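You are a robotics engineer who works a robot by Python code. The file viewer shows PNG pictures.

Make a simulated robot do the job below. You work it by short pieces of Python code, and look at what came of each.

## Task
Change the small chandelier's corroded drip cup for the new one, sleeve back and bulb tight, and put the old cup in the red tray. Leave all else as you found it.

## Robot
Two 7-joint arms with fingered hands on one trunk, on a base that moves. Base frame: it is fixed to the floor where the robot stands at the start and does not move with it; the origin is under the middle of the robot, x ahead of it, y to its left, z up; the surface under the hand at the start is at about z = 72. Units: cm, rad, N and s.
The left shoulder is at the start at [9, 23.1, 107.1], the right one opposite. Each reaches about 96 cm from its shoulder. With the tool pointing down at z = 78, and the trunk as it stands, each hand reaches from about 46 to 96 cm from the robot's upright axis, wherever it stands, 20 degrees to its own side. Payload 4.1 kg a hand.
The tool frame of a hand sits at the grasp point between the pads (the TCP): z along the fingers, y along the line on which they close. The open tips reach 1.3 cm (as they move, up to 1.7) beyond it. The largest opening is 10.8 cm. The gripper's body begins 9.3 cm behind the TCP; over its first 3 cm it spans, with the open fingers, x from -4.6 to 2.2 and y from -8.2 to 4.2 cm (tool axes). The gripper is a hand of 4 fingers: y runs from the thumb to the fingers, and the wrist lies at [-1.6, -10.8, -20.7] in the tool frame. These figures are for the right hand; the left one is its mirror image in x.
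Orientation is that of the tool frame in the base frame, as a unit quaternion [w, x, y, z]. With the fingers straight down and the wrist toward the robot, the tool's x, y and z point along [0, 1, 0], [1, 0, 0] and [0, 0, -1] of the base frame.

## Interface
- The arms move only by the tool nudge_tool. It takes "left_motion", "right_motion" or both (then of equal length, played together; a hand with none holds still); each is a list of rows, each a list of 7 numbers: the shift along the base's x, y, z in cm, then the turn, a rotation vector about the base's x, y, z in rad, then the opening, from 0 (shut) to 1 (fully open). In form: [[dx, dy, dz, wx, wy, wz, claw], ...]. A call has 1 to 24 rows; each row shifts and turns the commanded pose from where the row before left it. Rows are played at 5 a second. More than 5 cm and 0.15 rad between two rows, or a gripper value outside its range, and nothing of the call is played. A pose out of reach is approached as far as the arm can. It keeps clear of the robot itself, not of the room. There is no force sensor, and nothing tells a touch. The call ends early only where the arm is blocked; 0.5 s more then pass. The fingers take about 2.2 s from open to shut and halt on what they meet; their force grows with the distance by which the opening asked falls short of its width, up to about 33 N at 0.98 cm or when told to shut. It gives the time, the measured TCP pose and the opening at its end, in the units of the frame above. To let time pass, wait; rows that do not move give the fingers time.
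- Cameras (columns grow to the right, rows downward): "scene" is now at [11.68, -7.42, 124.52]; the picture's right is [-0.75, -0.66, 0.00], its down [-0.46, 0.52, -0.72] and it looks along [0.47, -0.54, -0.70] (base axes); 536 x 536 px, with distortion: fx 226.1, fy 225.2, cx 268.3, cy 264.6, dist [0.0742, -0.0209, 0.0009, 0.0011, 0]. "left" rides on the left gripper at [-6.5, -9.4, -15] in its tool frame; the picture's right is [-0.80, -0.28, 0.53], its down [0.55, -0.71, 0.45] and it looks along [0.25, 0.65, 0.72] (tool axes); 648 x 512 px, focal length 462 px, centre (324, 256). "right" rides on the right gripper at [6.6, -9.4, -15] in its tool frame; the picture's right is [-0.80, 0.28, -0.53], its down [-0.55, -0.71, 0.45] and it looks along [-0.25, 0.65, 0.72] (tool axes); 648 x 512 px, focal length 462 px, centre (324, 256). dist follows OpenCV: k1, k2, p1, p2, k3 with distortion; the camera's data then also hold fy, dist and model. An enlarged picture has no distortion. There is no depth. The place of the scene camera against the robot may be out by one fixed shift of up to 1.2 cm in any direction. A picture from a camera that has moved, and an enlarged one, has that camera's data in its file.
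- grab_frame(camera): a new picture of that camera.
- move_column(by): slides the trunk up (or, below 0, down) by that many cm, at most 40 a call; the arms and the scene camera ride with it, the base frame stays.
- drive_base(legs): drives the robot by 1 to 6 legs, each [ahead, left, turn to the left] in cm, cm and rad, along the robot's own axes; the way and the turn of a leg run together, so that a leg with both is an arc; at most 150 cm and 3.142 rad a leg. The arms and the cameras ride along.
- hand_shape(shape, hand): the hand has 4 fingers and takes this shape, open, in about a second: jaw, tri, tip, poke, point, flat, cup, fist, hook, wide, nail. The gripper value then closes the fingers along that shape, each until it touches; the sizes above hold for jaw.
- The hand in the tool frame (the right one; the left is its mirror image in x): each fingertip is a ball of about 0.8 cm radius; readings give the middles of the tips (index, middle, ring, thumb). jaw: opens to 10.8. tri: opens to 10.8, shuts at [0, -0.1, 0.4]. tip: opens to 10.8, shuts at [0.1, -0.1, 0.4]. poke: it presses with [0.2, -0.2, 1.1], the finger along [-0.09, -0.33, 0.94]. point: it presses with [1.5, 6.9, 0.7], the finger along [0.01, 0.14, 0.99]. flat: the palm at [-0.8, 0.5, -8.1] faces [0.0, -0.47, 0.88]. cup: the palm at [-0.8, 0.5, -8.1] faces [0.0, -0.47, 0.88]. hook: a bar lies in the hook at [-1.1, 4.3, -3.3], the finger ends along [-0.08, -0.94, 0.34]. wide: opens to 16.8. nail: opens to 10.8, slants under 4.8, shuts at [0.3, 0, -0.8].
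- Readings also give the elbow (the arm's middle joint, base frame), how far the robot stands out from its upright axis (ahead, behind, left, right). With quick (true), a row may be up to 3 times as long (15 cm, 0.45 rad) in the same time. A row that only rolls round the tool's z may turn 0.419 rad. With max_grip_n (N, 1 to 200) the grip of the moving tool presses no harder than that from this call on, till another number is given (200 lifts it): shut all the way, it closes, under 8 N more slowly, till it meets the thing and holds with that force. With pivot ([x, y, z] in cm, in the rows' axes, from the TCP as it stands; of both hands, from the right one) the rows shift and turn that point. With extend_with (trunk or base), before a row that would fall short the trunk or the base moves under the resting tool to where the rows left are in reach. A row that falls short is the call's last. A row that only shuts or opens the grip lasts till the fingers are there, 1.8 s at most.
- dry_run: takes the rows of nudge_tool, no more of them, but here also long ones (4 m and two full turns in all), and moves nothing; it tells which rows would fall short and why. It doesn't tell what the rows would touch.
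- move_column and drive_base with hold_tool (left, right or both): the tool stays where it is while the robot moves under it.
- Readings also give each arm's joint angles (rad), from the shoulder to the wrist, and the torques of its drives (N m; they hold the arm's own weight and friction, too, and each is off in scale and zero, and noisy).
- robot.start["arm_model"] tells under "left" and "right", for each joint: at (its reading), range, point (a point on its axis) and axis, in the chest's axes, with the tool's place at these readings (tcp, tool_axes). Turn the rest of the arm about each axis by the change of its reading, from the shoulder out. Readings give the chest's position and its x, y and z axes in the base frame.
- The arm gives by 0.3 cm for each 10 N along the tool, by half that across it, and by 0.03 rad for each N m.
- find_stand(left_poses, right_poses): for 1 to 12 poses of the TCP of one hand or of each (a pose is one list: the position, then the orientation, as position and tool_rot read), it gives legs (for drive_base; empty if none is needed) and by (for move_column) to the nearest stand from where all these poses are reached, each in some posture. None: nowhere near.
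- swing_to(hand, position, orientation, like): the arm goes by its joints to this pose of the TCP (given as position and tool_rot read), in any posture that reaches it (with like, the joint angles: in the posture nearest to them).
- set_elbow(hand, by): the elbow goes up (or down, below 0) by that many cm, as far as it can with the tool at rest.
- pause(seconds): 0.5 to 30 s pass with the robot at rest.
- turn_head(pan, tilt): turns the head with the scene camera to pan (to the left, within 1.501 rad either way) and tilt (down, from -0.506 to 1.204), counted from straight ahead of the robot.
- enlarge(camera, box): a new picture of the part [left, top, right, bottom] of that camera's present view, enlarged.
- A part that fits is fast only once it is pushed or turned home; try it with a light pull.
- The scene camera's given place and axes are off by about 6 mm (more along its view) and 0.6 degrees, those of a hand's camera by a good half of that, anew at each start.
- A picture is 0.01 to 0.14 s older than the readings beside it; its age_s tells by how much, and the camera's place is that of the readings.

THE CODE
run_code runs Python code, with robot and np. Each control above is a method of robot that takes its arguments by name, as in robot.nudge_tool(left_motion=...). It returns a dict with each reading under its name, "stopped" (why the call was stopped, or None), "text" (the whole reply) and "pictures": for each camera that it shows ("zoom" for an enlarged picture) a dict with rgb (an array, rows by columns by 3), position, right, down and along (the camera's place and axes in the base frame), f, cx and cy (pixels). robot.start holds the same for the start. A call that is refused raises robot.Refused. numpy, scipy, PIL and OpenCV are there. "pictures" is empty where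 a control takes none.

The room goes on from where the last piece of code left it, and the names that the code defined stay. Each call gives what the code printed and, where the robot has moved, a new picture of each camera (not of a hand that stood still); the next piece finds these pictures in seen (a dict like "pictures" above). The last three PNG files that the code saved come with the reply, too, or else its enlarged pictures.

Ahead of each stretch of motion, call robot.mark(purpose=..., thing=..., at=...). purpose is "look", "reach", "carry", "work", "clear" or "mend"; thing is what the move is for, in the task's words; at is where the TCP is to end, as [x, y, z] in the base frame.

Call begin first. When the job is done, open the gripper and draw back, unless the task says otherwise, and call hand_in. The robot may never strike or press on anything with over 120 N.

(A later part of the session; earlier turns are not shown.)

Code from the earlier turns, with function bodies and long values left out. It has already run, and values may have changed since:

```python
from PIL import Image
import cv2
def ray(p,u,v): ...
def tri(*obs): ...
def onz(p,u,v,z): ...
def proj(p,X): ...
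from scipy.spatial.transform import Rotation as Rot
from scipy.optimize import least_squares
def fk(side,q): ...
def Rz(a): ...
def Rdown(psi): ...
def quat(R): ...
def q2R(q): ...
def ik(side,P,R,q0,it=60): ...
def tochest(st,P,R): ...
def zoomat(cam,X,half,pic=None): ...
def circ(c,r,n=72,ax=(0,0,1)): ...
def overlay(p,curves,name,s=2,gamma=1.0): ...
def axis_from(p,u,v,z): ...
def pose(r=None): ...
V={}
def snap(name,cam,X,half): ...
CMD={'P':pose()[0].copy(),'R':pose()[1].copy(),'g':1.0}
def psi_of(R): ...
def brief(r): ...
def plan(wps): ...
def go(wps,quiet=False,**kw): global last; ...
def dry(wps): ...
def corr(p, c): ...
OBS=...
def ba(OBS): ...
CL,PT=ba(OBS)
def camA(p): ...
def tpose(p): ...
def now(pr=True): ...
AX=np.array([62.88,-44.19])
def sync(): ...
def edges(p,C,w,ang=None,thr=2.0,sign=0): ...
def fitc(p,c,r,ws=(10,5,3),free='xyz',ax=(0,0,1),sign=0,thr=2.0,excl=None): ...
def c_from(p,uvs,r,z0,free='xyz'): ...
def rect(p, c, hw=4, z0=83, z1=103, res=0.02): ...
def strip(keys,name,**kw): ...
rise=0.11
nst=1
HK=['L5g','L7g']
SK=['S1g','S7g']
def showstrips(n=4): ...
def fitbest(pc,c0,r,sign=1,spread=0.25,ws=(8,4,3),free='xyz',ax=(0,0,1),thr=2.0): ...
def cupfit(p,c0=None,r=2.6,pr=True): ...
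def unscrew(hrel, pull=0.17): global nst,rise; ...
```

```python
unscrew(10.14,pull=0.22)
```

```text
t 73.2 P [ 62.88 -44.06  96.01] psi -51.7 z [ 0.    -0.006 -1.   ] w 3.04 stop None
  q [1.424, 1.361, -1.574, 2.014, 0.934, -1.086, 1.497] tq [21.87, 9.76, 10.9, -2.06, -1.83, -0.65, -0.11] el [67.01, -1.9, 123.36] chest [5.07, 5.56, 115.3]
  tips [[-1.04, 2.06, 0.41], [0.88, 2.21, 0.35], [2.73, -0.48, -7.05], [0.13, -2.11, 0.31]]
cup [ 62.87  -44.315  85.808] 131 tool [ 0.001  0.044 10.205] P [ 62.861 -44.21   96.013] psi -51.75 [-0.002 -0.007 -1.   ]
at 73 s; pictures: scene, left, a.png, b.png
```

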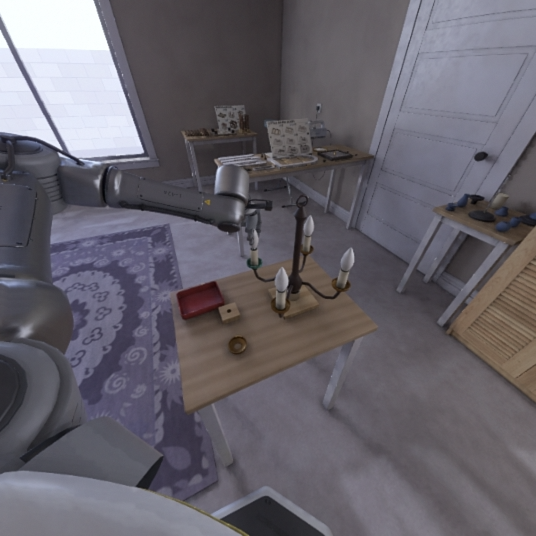

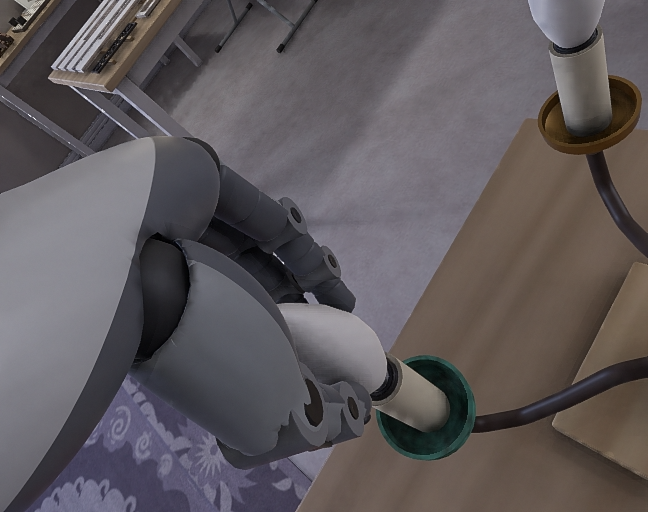

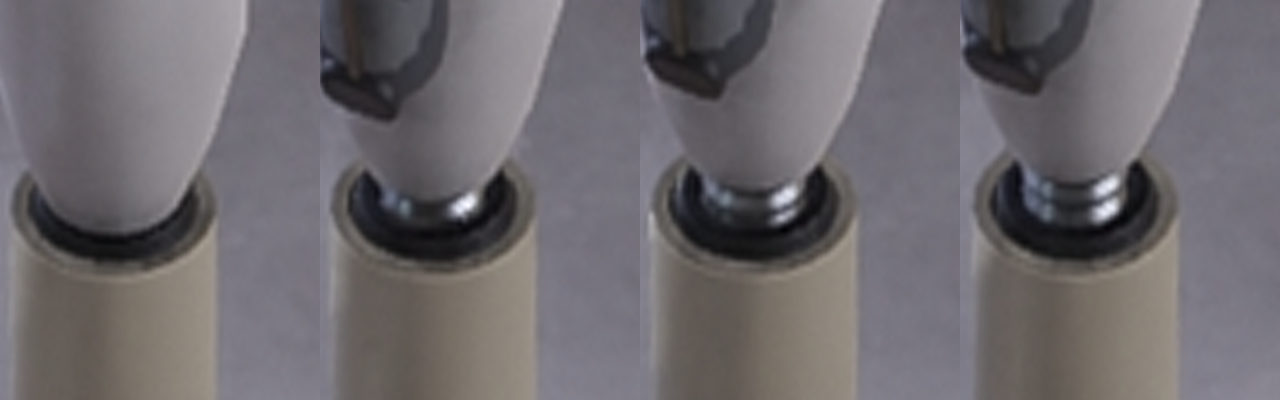

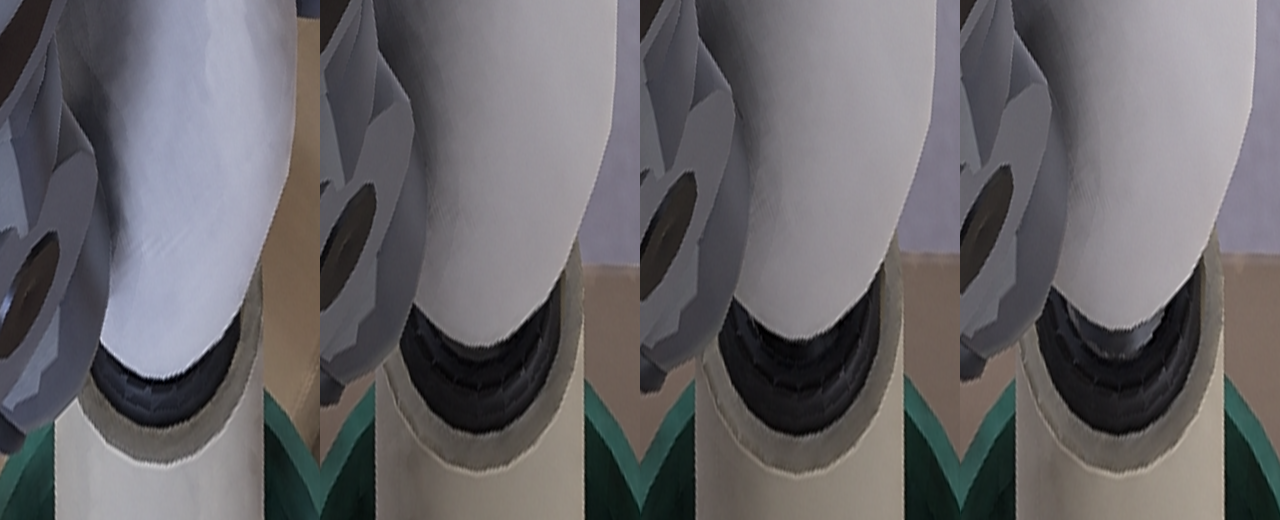

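```python
unscrew(10.205,pull=0.22)
```

```text
t 82.0 P [ 63.02 -44.16  96.15] psi -51.9 z [ 0.001 -0.004 -1.   ] w 2.87 stop None
  q [1.497, 1.367, -1.651, 2.014, 0.955, -1.061, 1.504] tq [21.26, 8.56, 10.42, -1.11, -1.49, -0.75, -0.04] el [66.93, -2.13, 124.37] chest [5.25, 5.51, 114.75]
  tips [[-0.99, 2.06, 0.53], [1.03, 2.15, 0.4], [2.73, -0.39, -7.15], [0.14, -2.27, 0.35]]
cup [ 62.712 -44.455  85.821] 132 tool [-0.116 -0.003 10.43 ] P [ 62.8   -44.337  96.251] psi -51.86 [ 0.001 -0.005 -1.   ]
at 82 s; pictures: scene, a.png, b.png
```

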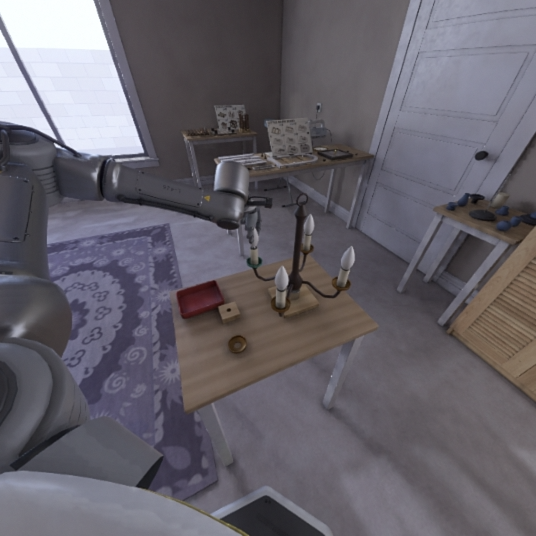

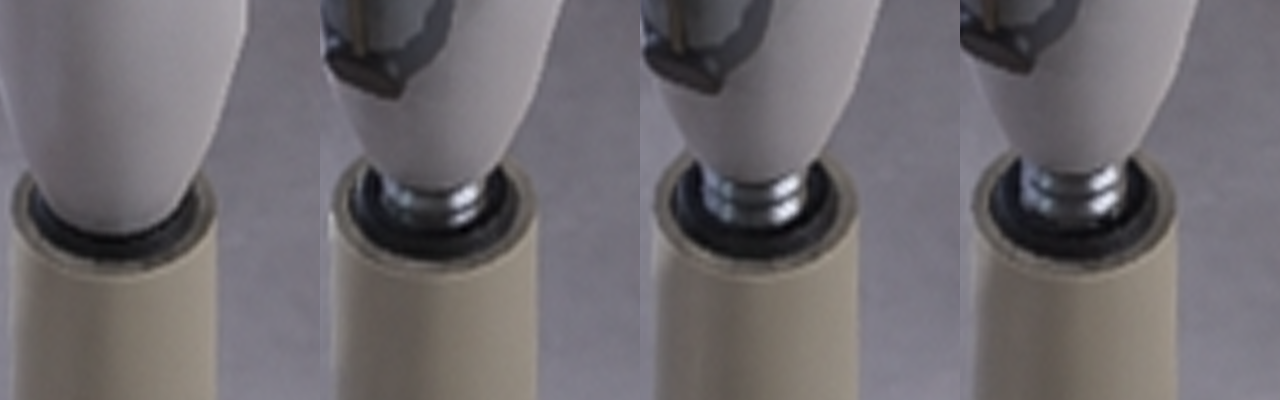

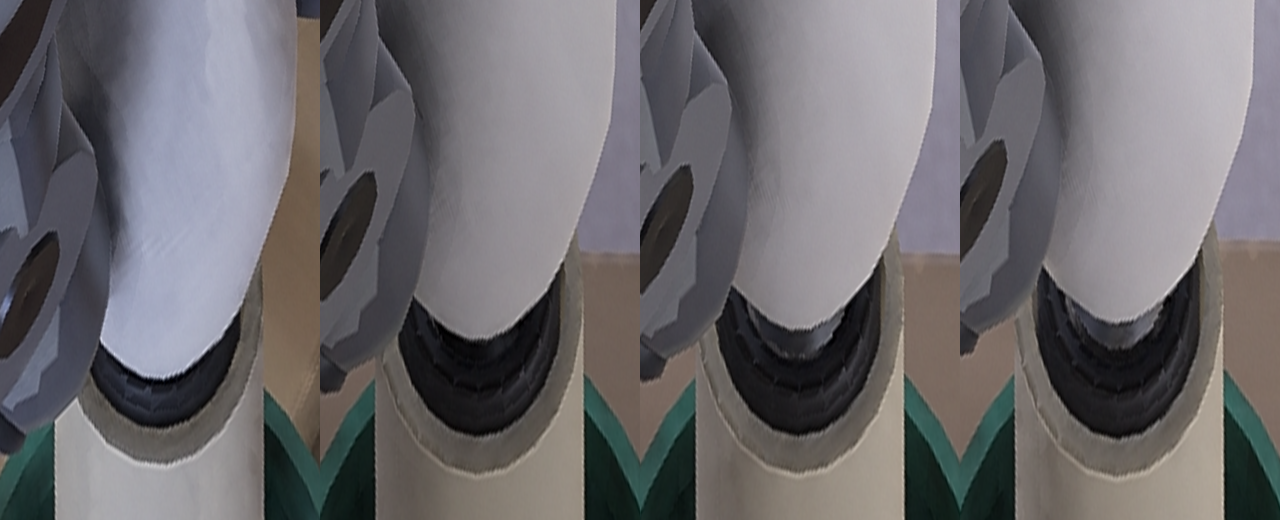

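```python
unscrew(10.43,pull=0.22)
```

```text
t 90.6 P [ 62.87 -44.    96.26] psi -51.7 z [ 0.  0. -1.] w 2.65 stop None
  q [1.559, 1.365, -1.733, 2.012, 0.963, -1.031, 1.525] tq [20.1, 5.84, 9.64, -1.05, -1.28, -0.22, -0.09] el [66.27, -2.01, 125.39] chest [5.22, 5.62, 114.97]
  tips [[-1.03, 2.01, 0.32], [1.08, 2.12, 0.47], [2.88, -0.47, -7.11], [0.15, -2.28, 0.32]]
cup [ 62.816 -44.378  85.825] 129 tool [-0.182  0.114 10.578] P [ 62.888 -44.171  96.403] psi -51.79 [ 0.    -0.001 -1.   ]
at 91 s; pictures: scene, a.png, b.png
```

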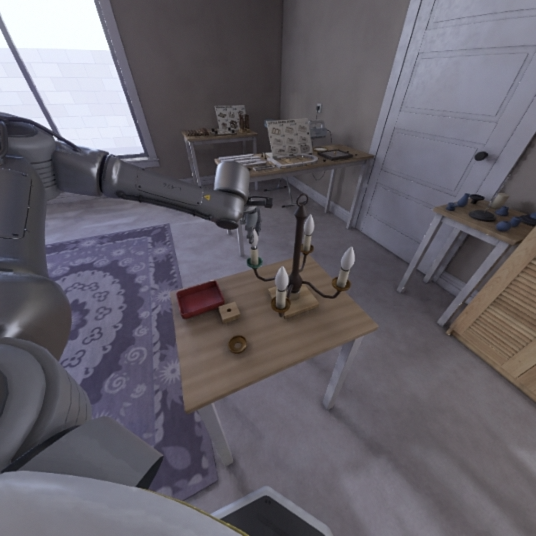

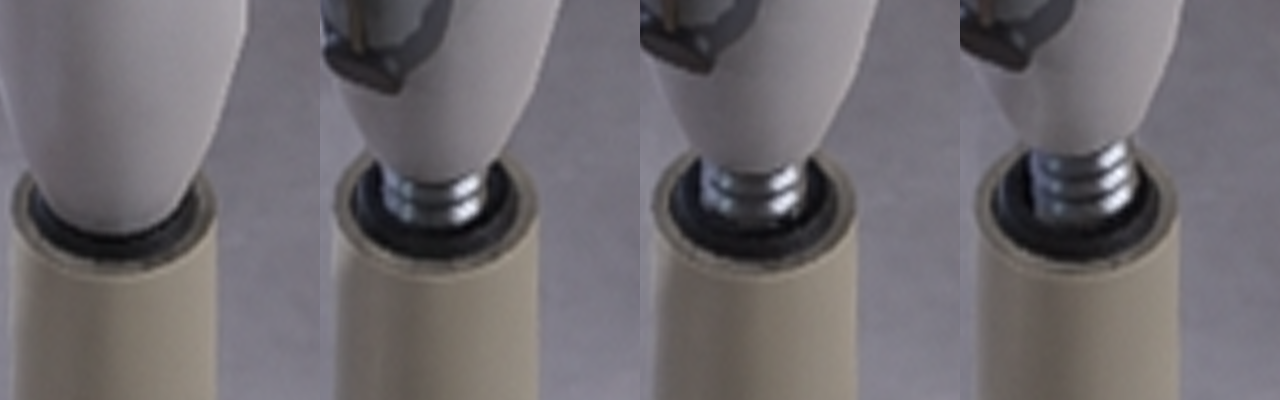

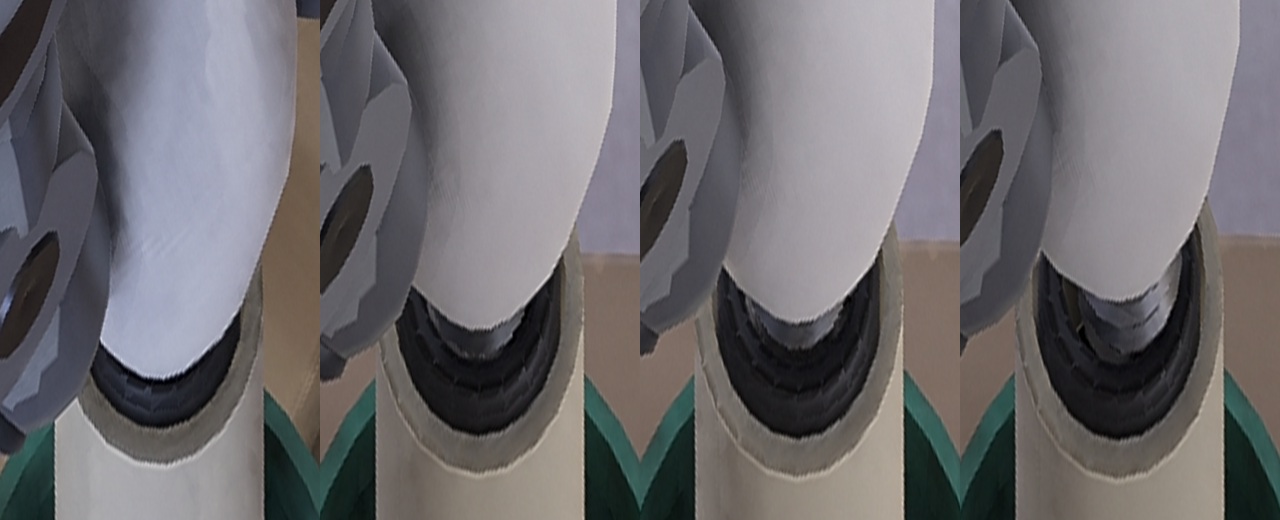

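```python
robot.mark(purpose='carry',thing='bulb to the wooden block',at=[59.5,-29.6,78.3])
P,R,p=now()
d=R[:,0]*0.1
go([(CMD['P']+d+[0,0,1.2],None,None,0.4)])
snap('LX1','left',[*AX,94],110);snap('SX1','scene',[*AX,95],45)
strip(['SU8','SX1'],'a.png',hw=3,z0=90.5,z1=102,res=0.02)
```

```text
true P [ 62.888 -44.171  96.403] psi -51.79 z [ 0.    -0.001 -1.   ] | cmd [ 62.88 -44.19  95.88] -52.00 [ 0.  0. -1.]
t 91.9 P [ 63.13 -43.89  97.57] psi -51.8 z [ 0.002  0.001 -1.   ] w 2.71 stop None
  q [1.578, 1.374, -1.724, 2.014, 0.993, -1.044, 1.499] tq [20.94, 5.62, 10.67, -1.75, -1.35, 0.12, 0.03] el [66.33, -1.63, 126.28] chest [5.24, 5.67, 114.97]
  tips [[-1.03, 2.01, 0.32], [1.08, 2.12, 0.47], [2.88, -0.47, -7.11], [0.1, -2.41, 0.32]]
at 92 s; pictures: scene, left, a.png
```

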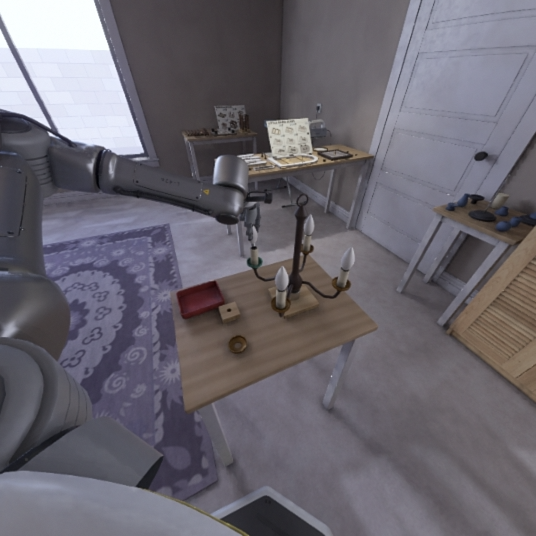

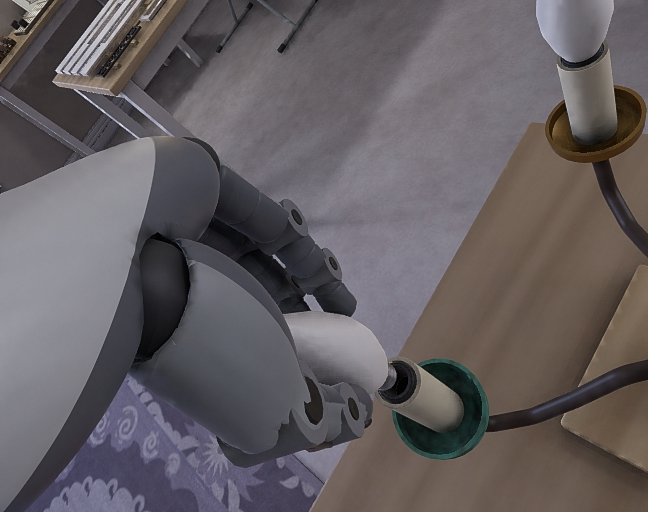

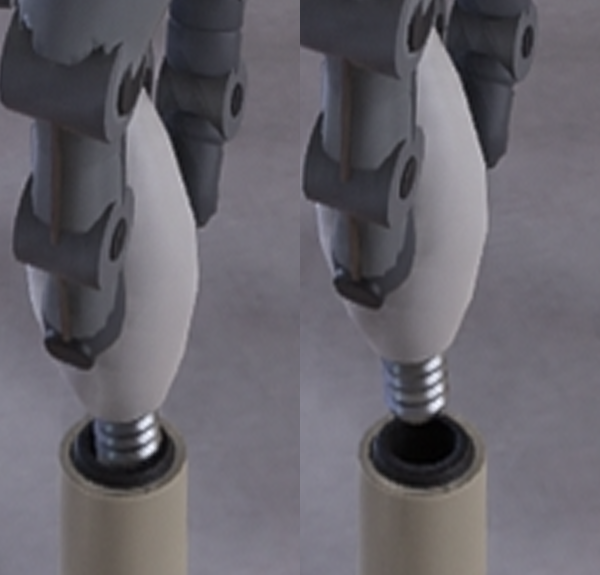

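```python
def sync(pr=False):
    P,R,p=now(False);Pr,Rr=pose()
    CMD['P']=(P+Pr)/2;CMD['R']=Rot.from_matrix([R,Rr]).mean().as_matrix()
    if pr:print('sync',P,Pr,'psi %.2f'%psi_of(CMD['R']),CMD['R'][:,2])
    return CMD['P'].copy(),CMD['R'].copy(),p
sync(True)
HOLE=np.array([59.48,-29.6,74.5])
# bulb axis in the tool frame (pointing down): leans to -x
def Rfor(psi,axt):
    axt=np.array(axt,float);axt/=np.linalg.norm(axt)
    v=np.cross(axt,[0,0,1.]);s=np.linalg.norm(v)
    return Rdown(psi)@(Rot.from_rotvec(v/s*np.arcsin(s)).as_matrix() if s>1e-9 else np.eye(3))
axb=np.array([-0.082,0,1]);tipb=np.array([0.1-0.082*5.4,0,5.85])
Rb=Rfor(-125,axb);print(Rb@axb)
Ph=HOLE+[0,0,1.6]-Rb@tipb
go([(CMD['P']+[0,0.2,1.2],None,None),([61,-35.5,97],Rfor(-80,axb),None),([Ph[0],Ph[1]-.5,88],Rfor(-112,axb),None),(Ph,Rb,None,2.0)])
snap('LB1','left',HOLE+[0,0,2],90);snap('SB1','scene',HOLE+[0,0,4],45)
```

```text
sync [ 63.004 -44.02   97.51 ] [ 63.13 -43.89  97.57] psi -51.85 [ 0.002  0.001 -1.   ]
[-0.     0.    -1.003]
t 95.0 P [ 59.39 -29.54  82.01] psi -125.2 z [ 0.065 -0.046 -0.997] w 2.7 stop None
  q [1.473, 1.578, -2.012, 2.138, 1.599, -0.262, -0.319] tq [16.2, 5.11, 8.98, -0.27, -0.89, 0.73, 0.33] el [67.79, 6.73, 124.4] chest [5.11, 5.77, 114.32]
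  tips [[-0.97, 2.01, 0.53], [0.91, 2.11, 0.47], [2.88, -0.47, -7.11], [0.1, -2.41, 0.32]]
at 95 s; pictures: scene, left, 136_zoom.png, 138_zoom.png
```

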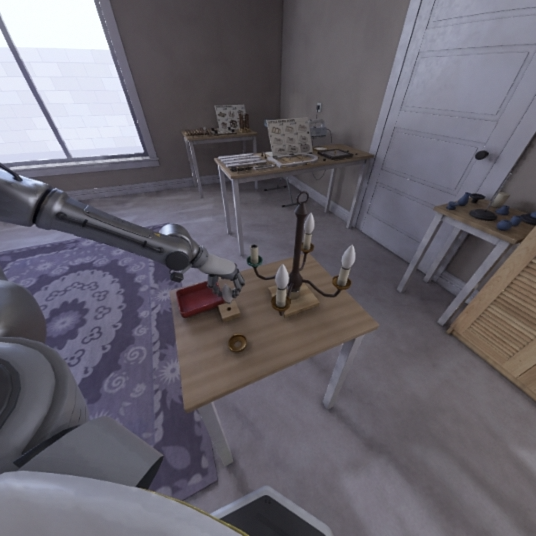

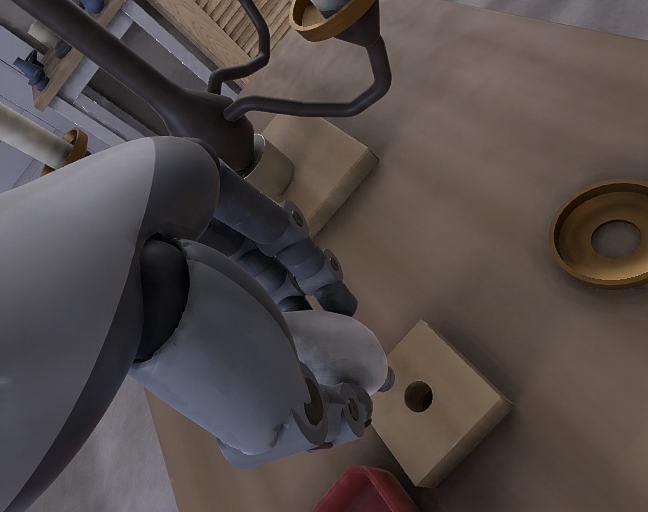

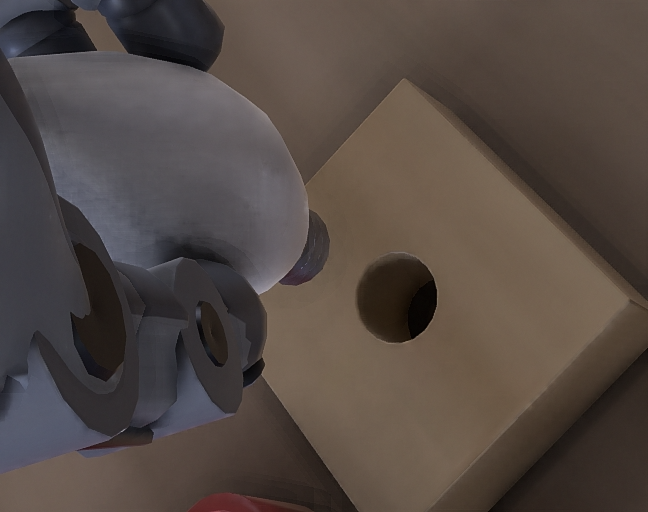

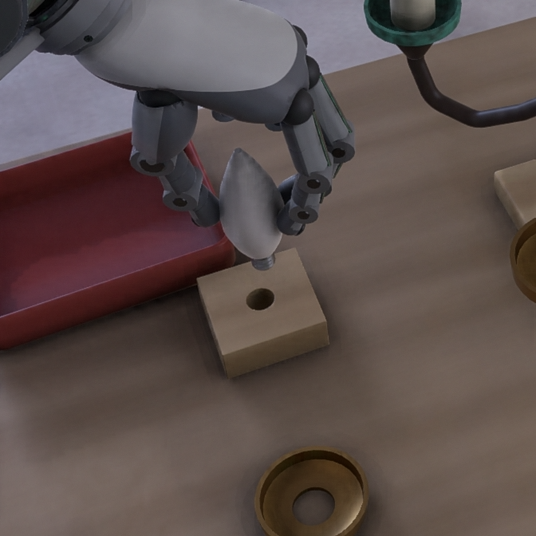

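```python
OBS['tip']+=[('S1g',259,131)];OBS['ntip']+=[('S1g',436,362)]
OBS['hole']+=[('S3c',211,65),('SB1',260.5,298.5),('LB1',397,297)]
OBS['A']+=[('S3c',246,15),('SB1',297,249)]
OBS['B']+=[('S3c',279,88),('SB1',327,320),('LB1',404,79)]
OBS['C']+=[('S3c',173,122),('SB1',222,354),('LB1',631,298)]
OBS['D']=[('L1b',192,432),('S3c',147,47),('SB1',197,278)]
CIRC={'cupin':[]}
for k in ['L1g','L2g','L3g','L4g','L5g','L6g','L7g','LU2','LU3','LU5','LU8','LX1']:
    pc=corr(V[k],CL);c,r_,n,E=fitbest(pc,[62.85,-44.25,85.8],2.6)
    D=np.array([ray(pc,u,v)[1] for u,v in E]);X=pc['position']+D*((c[2]-pc['position'][2])/D[:,2])[:,None]
    E=E[np.abs(np.linalg.norm(X-c,axis=1)-2.6)<.03][::6];CIRC['cupin'].append((k,E));print(k,c,n)
def rays(p,E):
    D=p['along']+np.outer((E[:,0]-p['cx'])/p['f'],p['right'])+np.outer((E[:,1]-p['cy'])/p['f'],p['down']);return D
def ba2():
    names=list(OBS);X0=np.array([tri(*[(V[k],u,v) for k,u,v in OBS[n]])[0] for n in names])
    keys=sorted({k for n in names for k,_,_ in OBS[n]}|{k for k,_ in CIRC['cupin']})
    grp={k:tuple(np.round(V[k]['position'],3)) for k in keys};G=sorted(set(grp.values()));gi={k:G.index(grp[k]) for k in keys}
    gs=np.zeros((len(G),6))
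    for k in keys:gs[gi[k]]=[.08]*3+[.0015]*3 if V[k]['cam']=='left' else [.03]*3+[.0005]*3
    n1=len(names)*3
    def f(x):
        cl,cs=x[:6],x[6:12];X=x[12:12+n1].reshape(-1,3);cc=x[12+n1:16+n1];N=x[16+n1:].reshape(-1,6)
        res=[cl[:3]/.2,cl[3:]/.004,cs[:3]/.6,cs[3:]/.008,N.ravel()]
        PC={k:corr(V[k],(cl if V[k]['cam']=='left' else cs)+N[gi[k]]*gs[gi[k]]) for k in keys}
        for n,Xi in zip(names,X):
            for k,u,v in OBS[n]: res.append((proj(PC[k],Xi)[0]-[u,v])/1.0)
        for k,E in CIRC['cupin']:
            p=PC[k];D=rays(p,E);Y=p['position']+D*((cc[2]-p['position'][2])/D[:,2])[:,None]
            res.append((np.linalg.norm(Y-cc[:3],axis=1)-cc[3])/.03)
        return np.concatenate(res)
    s=least_squares(f,np.r_[CL,np.zeros(6),X0.ravel(),62.85,-44.25,85.8,2.6,np.zeros(6*len(G))],loss='soft_l1')
    sd=np.sqrt(np.diag(np.linalg.inv(s.jac.T@s.jac)))
    print('cl',s.x[:6],sd[:6]);print('cs',s.x[6:12],sd[6:12]);print('cost',s.cost,len(s.fun)-len(s.x))
    for i,n in enumerate(names):print(n,s.x[12+3*i:15+3*i],sd[12+3*i:15+3*i])
    print('cup',s.x[12+n1:16+n1],sd[12+n1:16+n1])
    return s.x[:6],s.x[6:12],dict(zip(names,s.x[12:12+n1].reshape(-1,3))),s.x[12+n1:16+n1]
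CL2,CS,PT,CUP=ba2()
```

```text
L1g [ 62.829 -44.154  86.038] 133
L2g [ 62.854 -44.171  85.994] 133
L3g [ 62.79  -44.199  85.812] 128
L4g [ 62.938 -44.267  85.648] 130
L5g [ 62.922 -44.317  85.75 ] 128
L6g [ 62.804 -44.206  85.599] 130
L7g [ 62.761 -44.238  85.757] 131
LU2 [ 62.774 -44.409  85.671] 131
LU3 [ 62.78  -44.358  85.856] 135
LU5 [ 62.666 -44.393  85.836] 130
LU8 [ 62.816 -44.378  85.824] 129
LX1 [ 62.806 -44.346  85.758] 131
cl [-0.012  0.074 -0.083  0.004  0.005 -0.001] [0.125 0.117 0.163 0.003 0.002 0.003]
cs [ 0.365  1.319 -0.385 -0.003  0.005  0.003] [0.328 0.369 0.323 0.004 0.004 0.003]
cost 24.30667032388219 304
tip [ 62.853 -44.293  99.123] [0.041 0.046 0.221]
hole [ 59.514 -29.507  73.738] [0.06  0.059 0.25 ]
A [ 61.33  -33.319  73.626] [0.053 0.057 0.266]
B [ 55.715 -31.346  73.672] [0.06  0.06  0.252]
C [ 57.675 -25.712  73.721] [0.07  0.068 0.253]
ntip [ 42.912 -37.304  99.093] [0.1   0.084 0.226]
D [ 63.342 -27.711  73.584] [0.07  0.066 0.28 ]
cup [ 62.867 -44.331  85.394   2.636] [0.037 0.037 0.231 0.01 ]
at 95 s; pictures: none, as the robot has not moved
```

```python
CL=CL2;RC=CUP[3];AX=CUP[:2].copy();ZC=CUP[2];HOLE=PT['hole']
def C(k):
    p=V[k] if isinstance(k,str) else k
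    return corr(p,CL if p['cam']=='left' else CS)
def cupfit(p,c0=None,pr=True):
    c,r_,n,E=fitbest(C(p),c0 if c0 is not None else CUP[:3],RC)
    P,R=tpose(p)
    if pr:print('cup',c,n,'tool',R.T@(c-P),'P',P,'psi %.2f'%psi_of(R),R[:,2])
    return c
def gridrect(k,c,hw,z0,z1,res,step=1.0):
    im=rect(C(k),c,hw,z0,z1,res).copy()
    for z in np.arange(np.ceil(z0),z1,step):
        y=int(round((z1-z)/res));im[y,::6]=(255,255,0);cv2.putText(im,'%g'%z,(2,y-2),0,.4,(255,255,0))
    for s in np.arange(-np.floor(hw),hw,1):
        x=int(round((s+hw)/res));im[::6,x]=(0,255,255) if s==0 else (255,255,0)
    return im
Image.fromarray(np.hstack([gridrect('S1g',AX,3,89,101,.015),gridrect('SX1',AX,3,90,102,.015),gridrect('SB1',HOLE,3,73,85+0,.015)])).save('a.png')
Image.fromarray(np.hstack([gridrect('SB1',HOLE,3,72,87,.015),gridrect('LB1',HOLE,3,72,87,.015)])).save('b.png')
```

```text
Traceback (most recent call last):
  File "code36", line 17, in <module>
    Image.fromarray(np.hstack([gridrect('S1g',AX,3,89,101,.015),gridrect('SX1',AX,3,90,102,.015),gridrect('SB1',HOLE,3,73,85+0,.015)])).save('a.png')
                               ~~~~~~~~^^^^^^^^^^^^^^^^^^^^^^^^
  File "code36", line 13, in gridrect
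    y=int(round((z1-z)/res));im[y,::6]=(255,255,0);cv2.putText(im,'%g'%z,(2,y-2),0,.4,(255,255,0))
                             ~~^^^^^^^
IndexError: index 800 is out of bounds for axis 0 with size 800
at 95 s; pictures: none, as the robot has not moved
```

```python
def gridrect(k,c,hw,z0,z1,res,step=1.0,gam=1.0):
    im=rect(C(k),c,hw,z0,z1,res).copy()
    if gam!=1:im=(255*(im/255.)**gam).astype(np.uint8)
    for z in np.arange(np.ceil(z0+1e-3),z1,step):
        y=min(int(round((z1-z)/res)),len(im)-1);im[y,::6]=(255,255,0);cv2.putText(im,'%g'%z,(2,y-2),0,.4,(255,255,0))
    for s in np.arange(-np.floor(hw),hw,1):
        x=int(round((s+hw)/res));im[::6,x]=(0,255,255) if s==0 else (255,255,0)
    return im
Image.fromarray(np.hstack([gridrect('S1g',AX,3,89,101,.015),gridrect('SX1',AX,3,90,102,.015)])).save('a.png')
Image.fromarray(np.hstack([gridrect('SB1',HOLE,3,72,87,.015),gridrect('LB1',HOLE,3,72,87,.015)])).save('b.png')
```

```text
at 95 s; pictures: a.png, b.png
```

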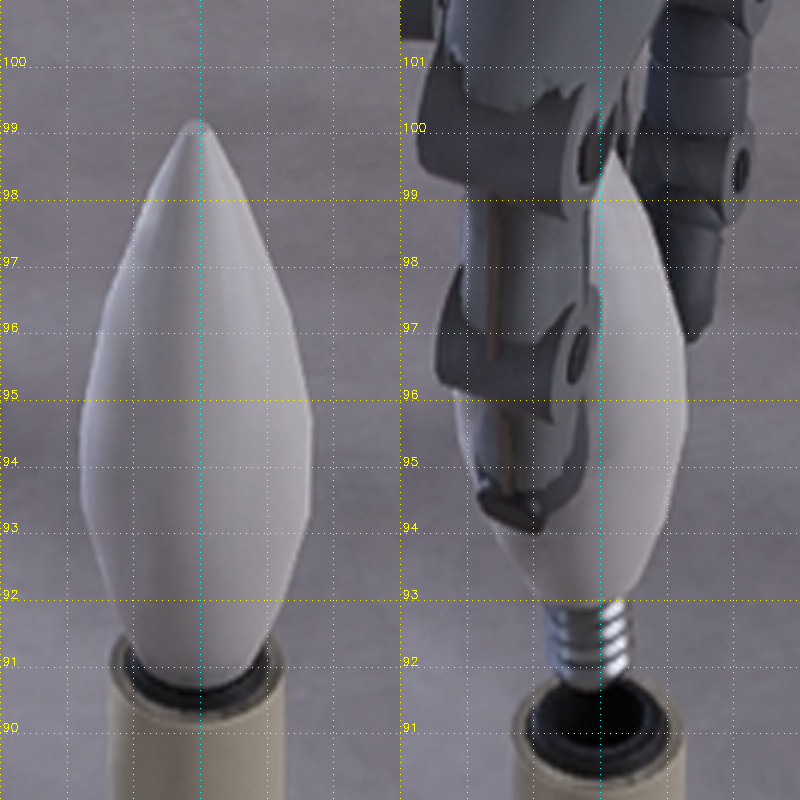

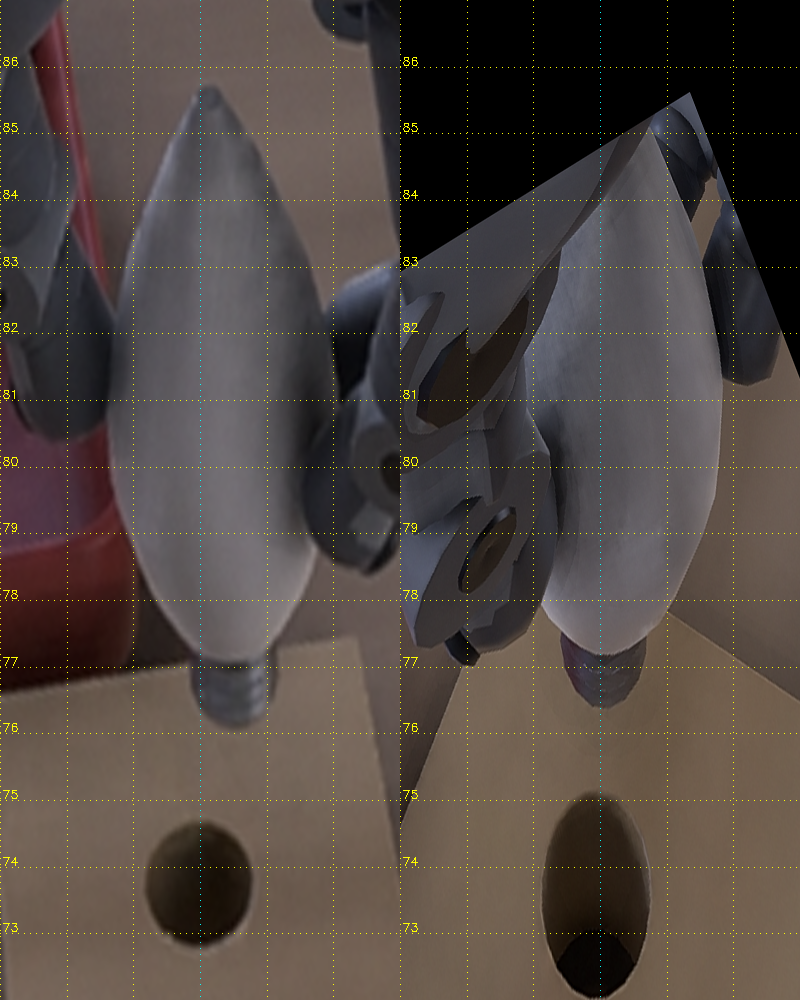

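```python
def latdir(k,c):
    d=np.array([c[0],c[1]])-C(k)['position'][:2];d/=np.linalg.norm(d);return np.array([d[1],-d[0]])
def solve2(ks,c,ss): return np.linalg.solve(np.array([latdir(k,c) for k in ks]),ss)
def upright(a):
    a=np.array([a[0],a[1],-1.]);a/=np.linalg.norm(a);v=np.cross(a,[0,0,-1.]);return Rot.from_rotvec(v).as_matrix()
e=solve2(['SB1','LB1'],HOLE,[0.52,0.13]);a=solve2(['SB1','LB1'],HOLE,[0.043,0.0]);print(e,a)
P,R,p=sync(True)
base=np.r_[HOLE[:2]+e,76.7];U=upright(a)
tgt=np.r_[HOLE[:2],75.0]
go([(tgt+U@(P-base),U@R,None,1.0)])
snap('LB2','left',HOLE+[0,0,2],90);snap('SB2','scene',HOLE+[0,0,4],45)
Image.fromarray(np.hstack([gridrect('SB2',HOLE,3,71.5,85,.015),gridrect('LB2',HOLE,3,71.5,85,.015)])).save('b.png')
```

```text
[-0.082 -0.544] [ 0.005 -0.051]
sync [ 59.303 -29.633  82.032] [ 59.39 -29.54  82.01] psi -125.17 [ 0.066 -0.046 -0.997]
t 95.9 P [ 59.28 -29.28  80.24] psi -125.3 z [ 0.058  0.005 -0.998] w 2.81 stop None
  q [1.454, 1.539, -2.007, 2.105, 1.655, -0.291, -0.354] tq [16.31, 5.41, 8.8, -0.34, -0.48, 0.71, 0.17] el [67.56, 5.23, 123.69] chest [5.12, 5.78, 114.32]
  tips [[-1.02, 2.02, 0.38], [0.91, 2.11, 0.47], [2.88, -0.47, -7.11], [0.09, -2.35, 0.3]]
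at 96 s; pictures: scene, left, b.png
```

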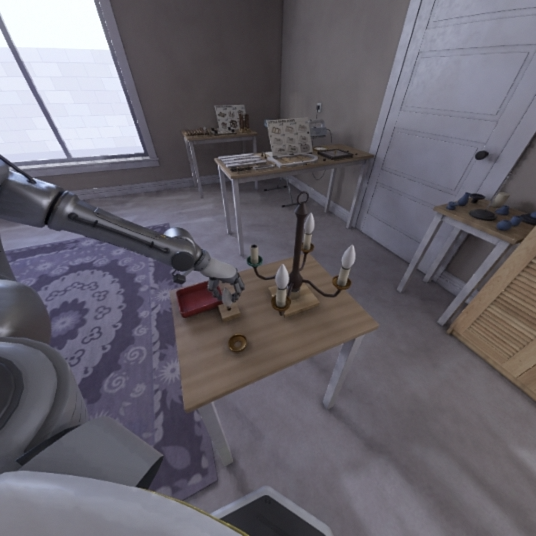

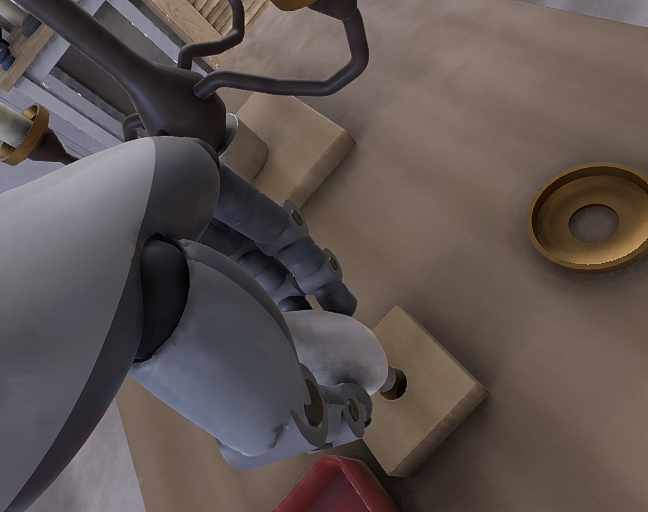

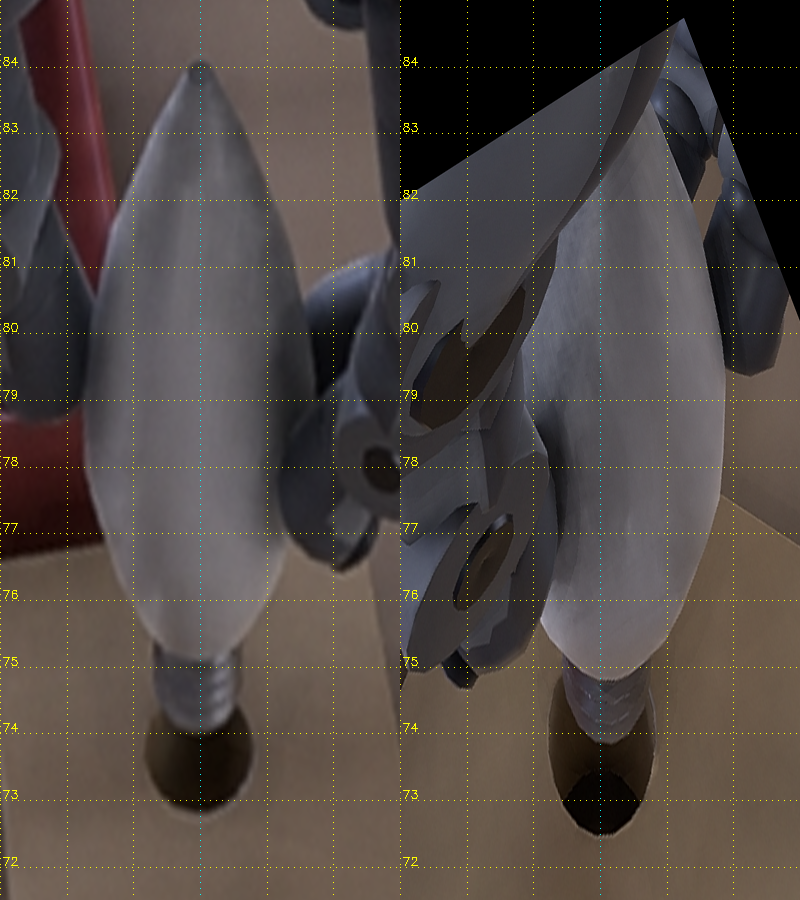

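```python
e=solve2(['SB2','LB2'],HOLE,[-0.03,0.09]);print(e)
go([(CMD['P']+[-e[0],-e[1],-0.3],None,None),(CMD['P']+[-e[0],-e[1],-2.25],None,None,0.5)])
snap('LB3','left',HOLE+[0,0,2],90);snap('SB3','scene',HOLE+[0,0,4],45)
Image.fromarray(np.hstack([gridrect('SB3',HOLE,3,71.5,85,.015),gridrect('LB3',HOLE,3,71.5,85,.015)])).save('b.png')
```

```text
[-0.098  0.085]
t 97.4 P [ 59.43 -29.37  78.11] psi -125.1 z [ 0.059  0.008 -0.998] w 2.82 stop None
  q [1.407, 1.503, -2.014, 2.07, 1.618, -0.248, -0.339] tq [17.06, 7.06, 8.57, 0.73, -0.73, 0.76, 0.05] el [67.65, 4.09, 122.57] chest [5.11, 5.78, 114.32]
  tips [[-1.02, 2.02, 0.38], [0.99, 2.14, 0.4], [2.88, -0.47, -7.11], [0.09, -2.35, 0.3]]
at 97 s; pictures: scene, left, b.png
```

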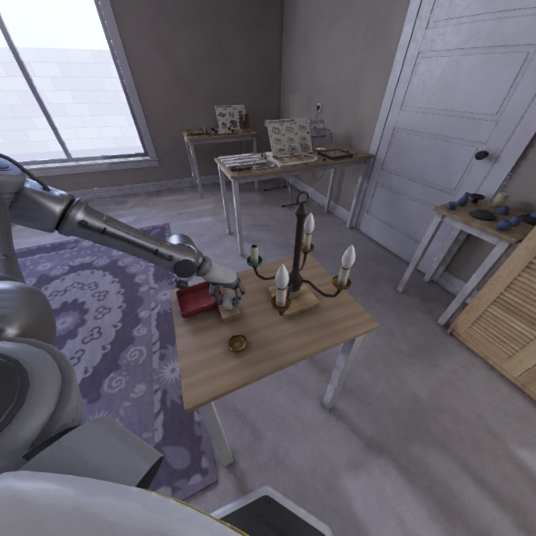

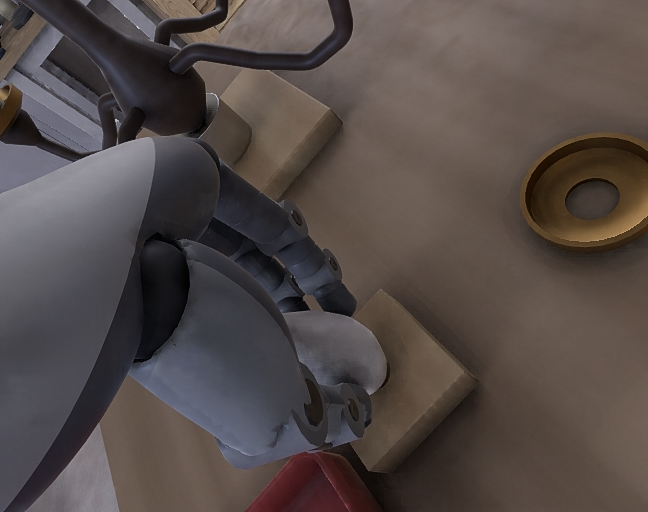

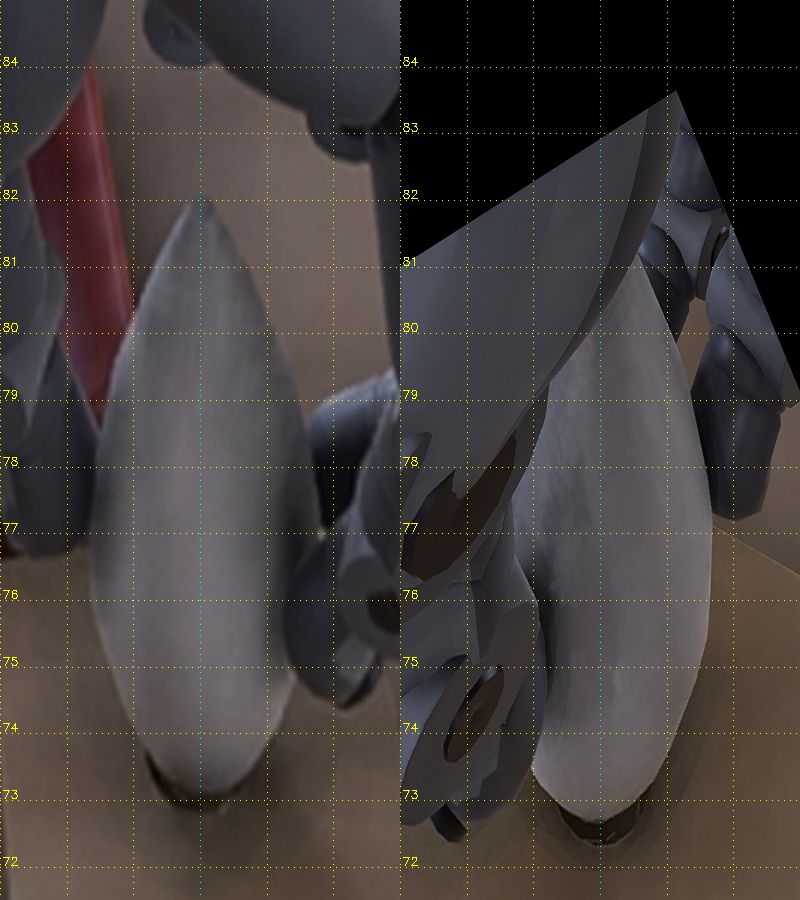

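```python
go([(CMD['P']+[0,0,-0.15],None,None)],quiet=True)
PB,RB,_=sync()
robot.mark(purpose='clear',thing='bulb in the wooden block',at=[59.4,-29.4,86])
go([(None,None,.3),(None,None,.45),(CMD['P']+[0,0,8],Rdown(-125),None,3.0)],quiet=True)
robot.mark(purpose='reach',thing='sleeve',at=[62.9,-44.3,89.6])
go([([60.5,-33,93.5],None,.42),([62.3,-41,95.5],None,None),([*AX,94.5],None,None)])
snap('LS1','left',[*AX,89],80);snap('SS1','scene',[*AX,90],45);snap('SB4','scene',HOLE+[0,0,4],45)
cupfit(V['LS1'])
```

```text
t 102.7 P [ 62.85 -44.24  94.5 ] psi -124.9 z [ 0.001  0.002 -1.   ] w 4.54 stop None
  q [1.58, 1.337, -1.677, 1.623, 2.217, -0.75, -0.66] tq [22.25, 6.24, 10.45, -1.79, -0.5, 0.69, 0.17] el [65.9, -3.18, 125.56] chest [5.16, 5.66, 114.34]
  tips [[-1.03, 3.03, 0.51], [0.83, 3.04, 0.43], [2.75, -0.74, -5.94], [0.32, -3.1, 0.27]]
cup [ 62.798 -44.369  85.346] 119 tool [ 0.141 -0.026  9.053] P [ 62.657 -44.326  94.399] psi -124.83 [ 0.001  0.002 -1.   ]
at 103 s; pictures: scene, left, 158_zoom.png, 160_zoom.png, 162_zoom.png
```

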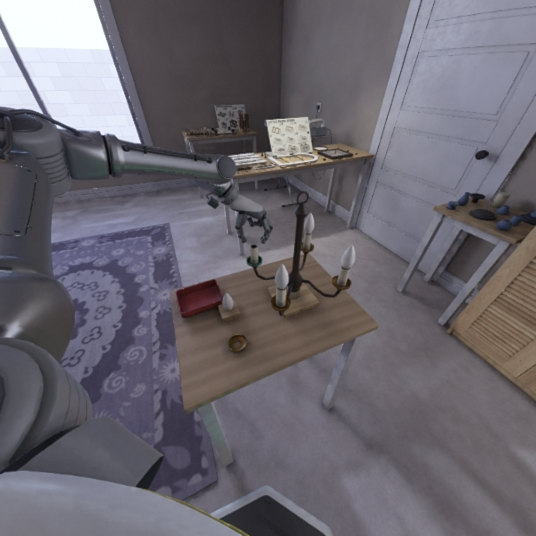

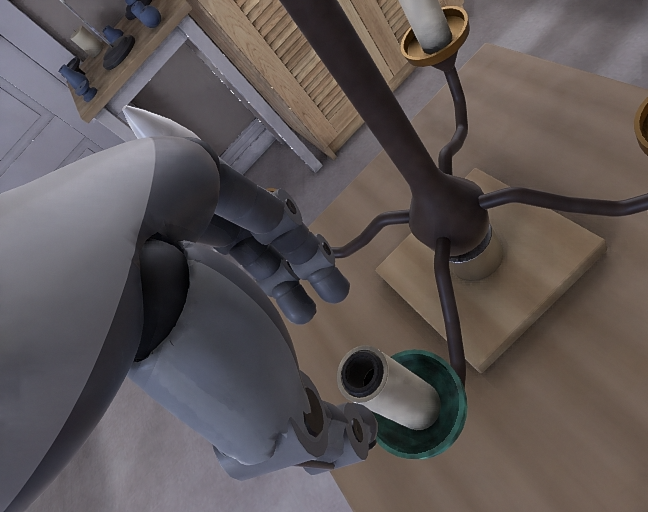

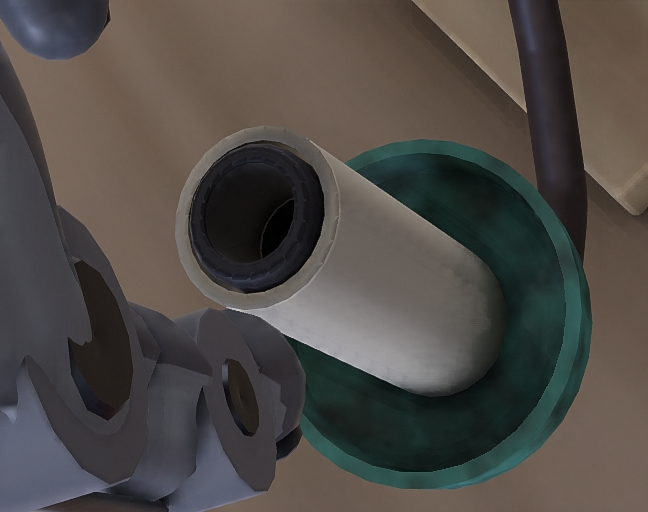

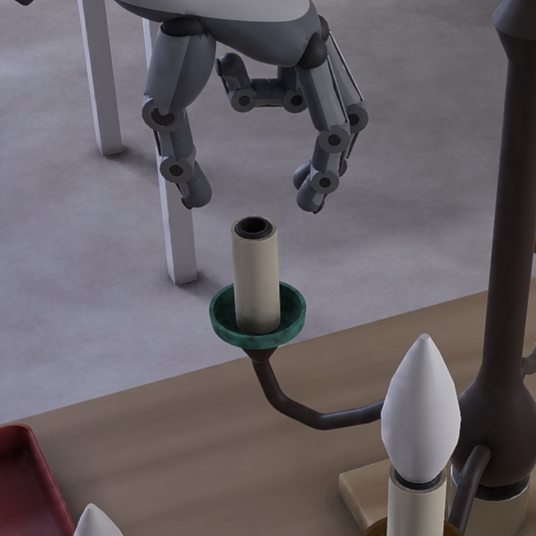

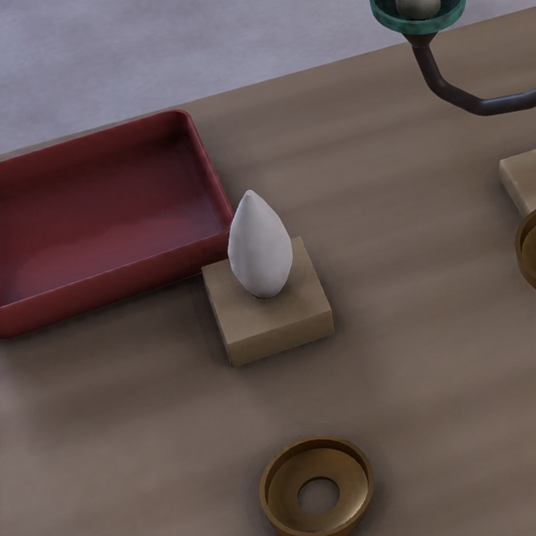

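```python
pc=C('LS1');P,R=tpose(V['LS1']);cc=cupfit(V['LS1'],pr=False)
c,r_,n,E=fitbest(pc,[cc[0],cc[1],91.15],1.08,free='xyr',spread=.08);print('sleeve inner',c,r_,n,R.T@(c-P))
c2,r2,n,E=fitbest(pc,[cc[0],cc[1],91.15],1.3,free='xyr',spread=.05,sign=0,ws=(5,3,2));print('sleeve outer',c2,r2,n,R.T@(c2-P))
Image.fromarray(np.hstack([gridrect('SS1',AX,3.5,82,94,.015),gridrect('LS1',cc,3.5,82,94,.015)])).save('b.png')
overlay(pc,[circ(c,r_,50),circ(c2,r2,50)],'a.png')
```

```text
sleeve inner [ 62.792 -44.304  91.15 ] 1.0844949877805594 154 [ 0.099 -0.088  3.249]
sleeve outer [ 62.793 -44.305  91.15 ] 1.3026367211182996 147 [ 0.1   -0.088  3.249]
at 103 s; pictures: b.png, a.png
```

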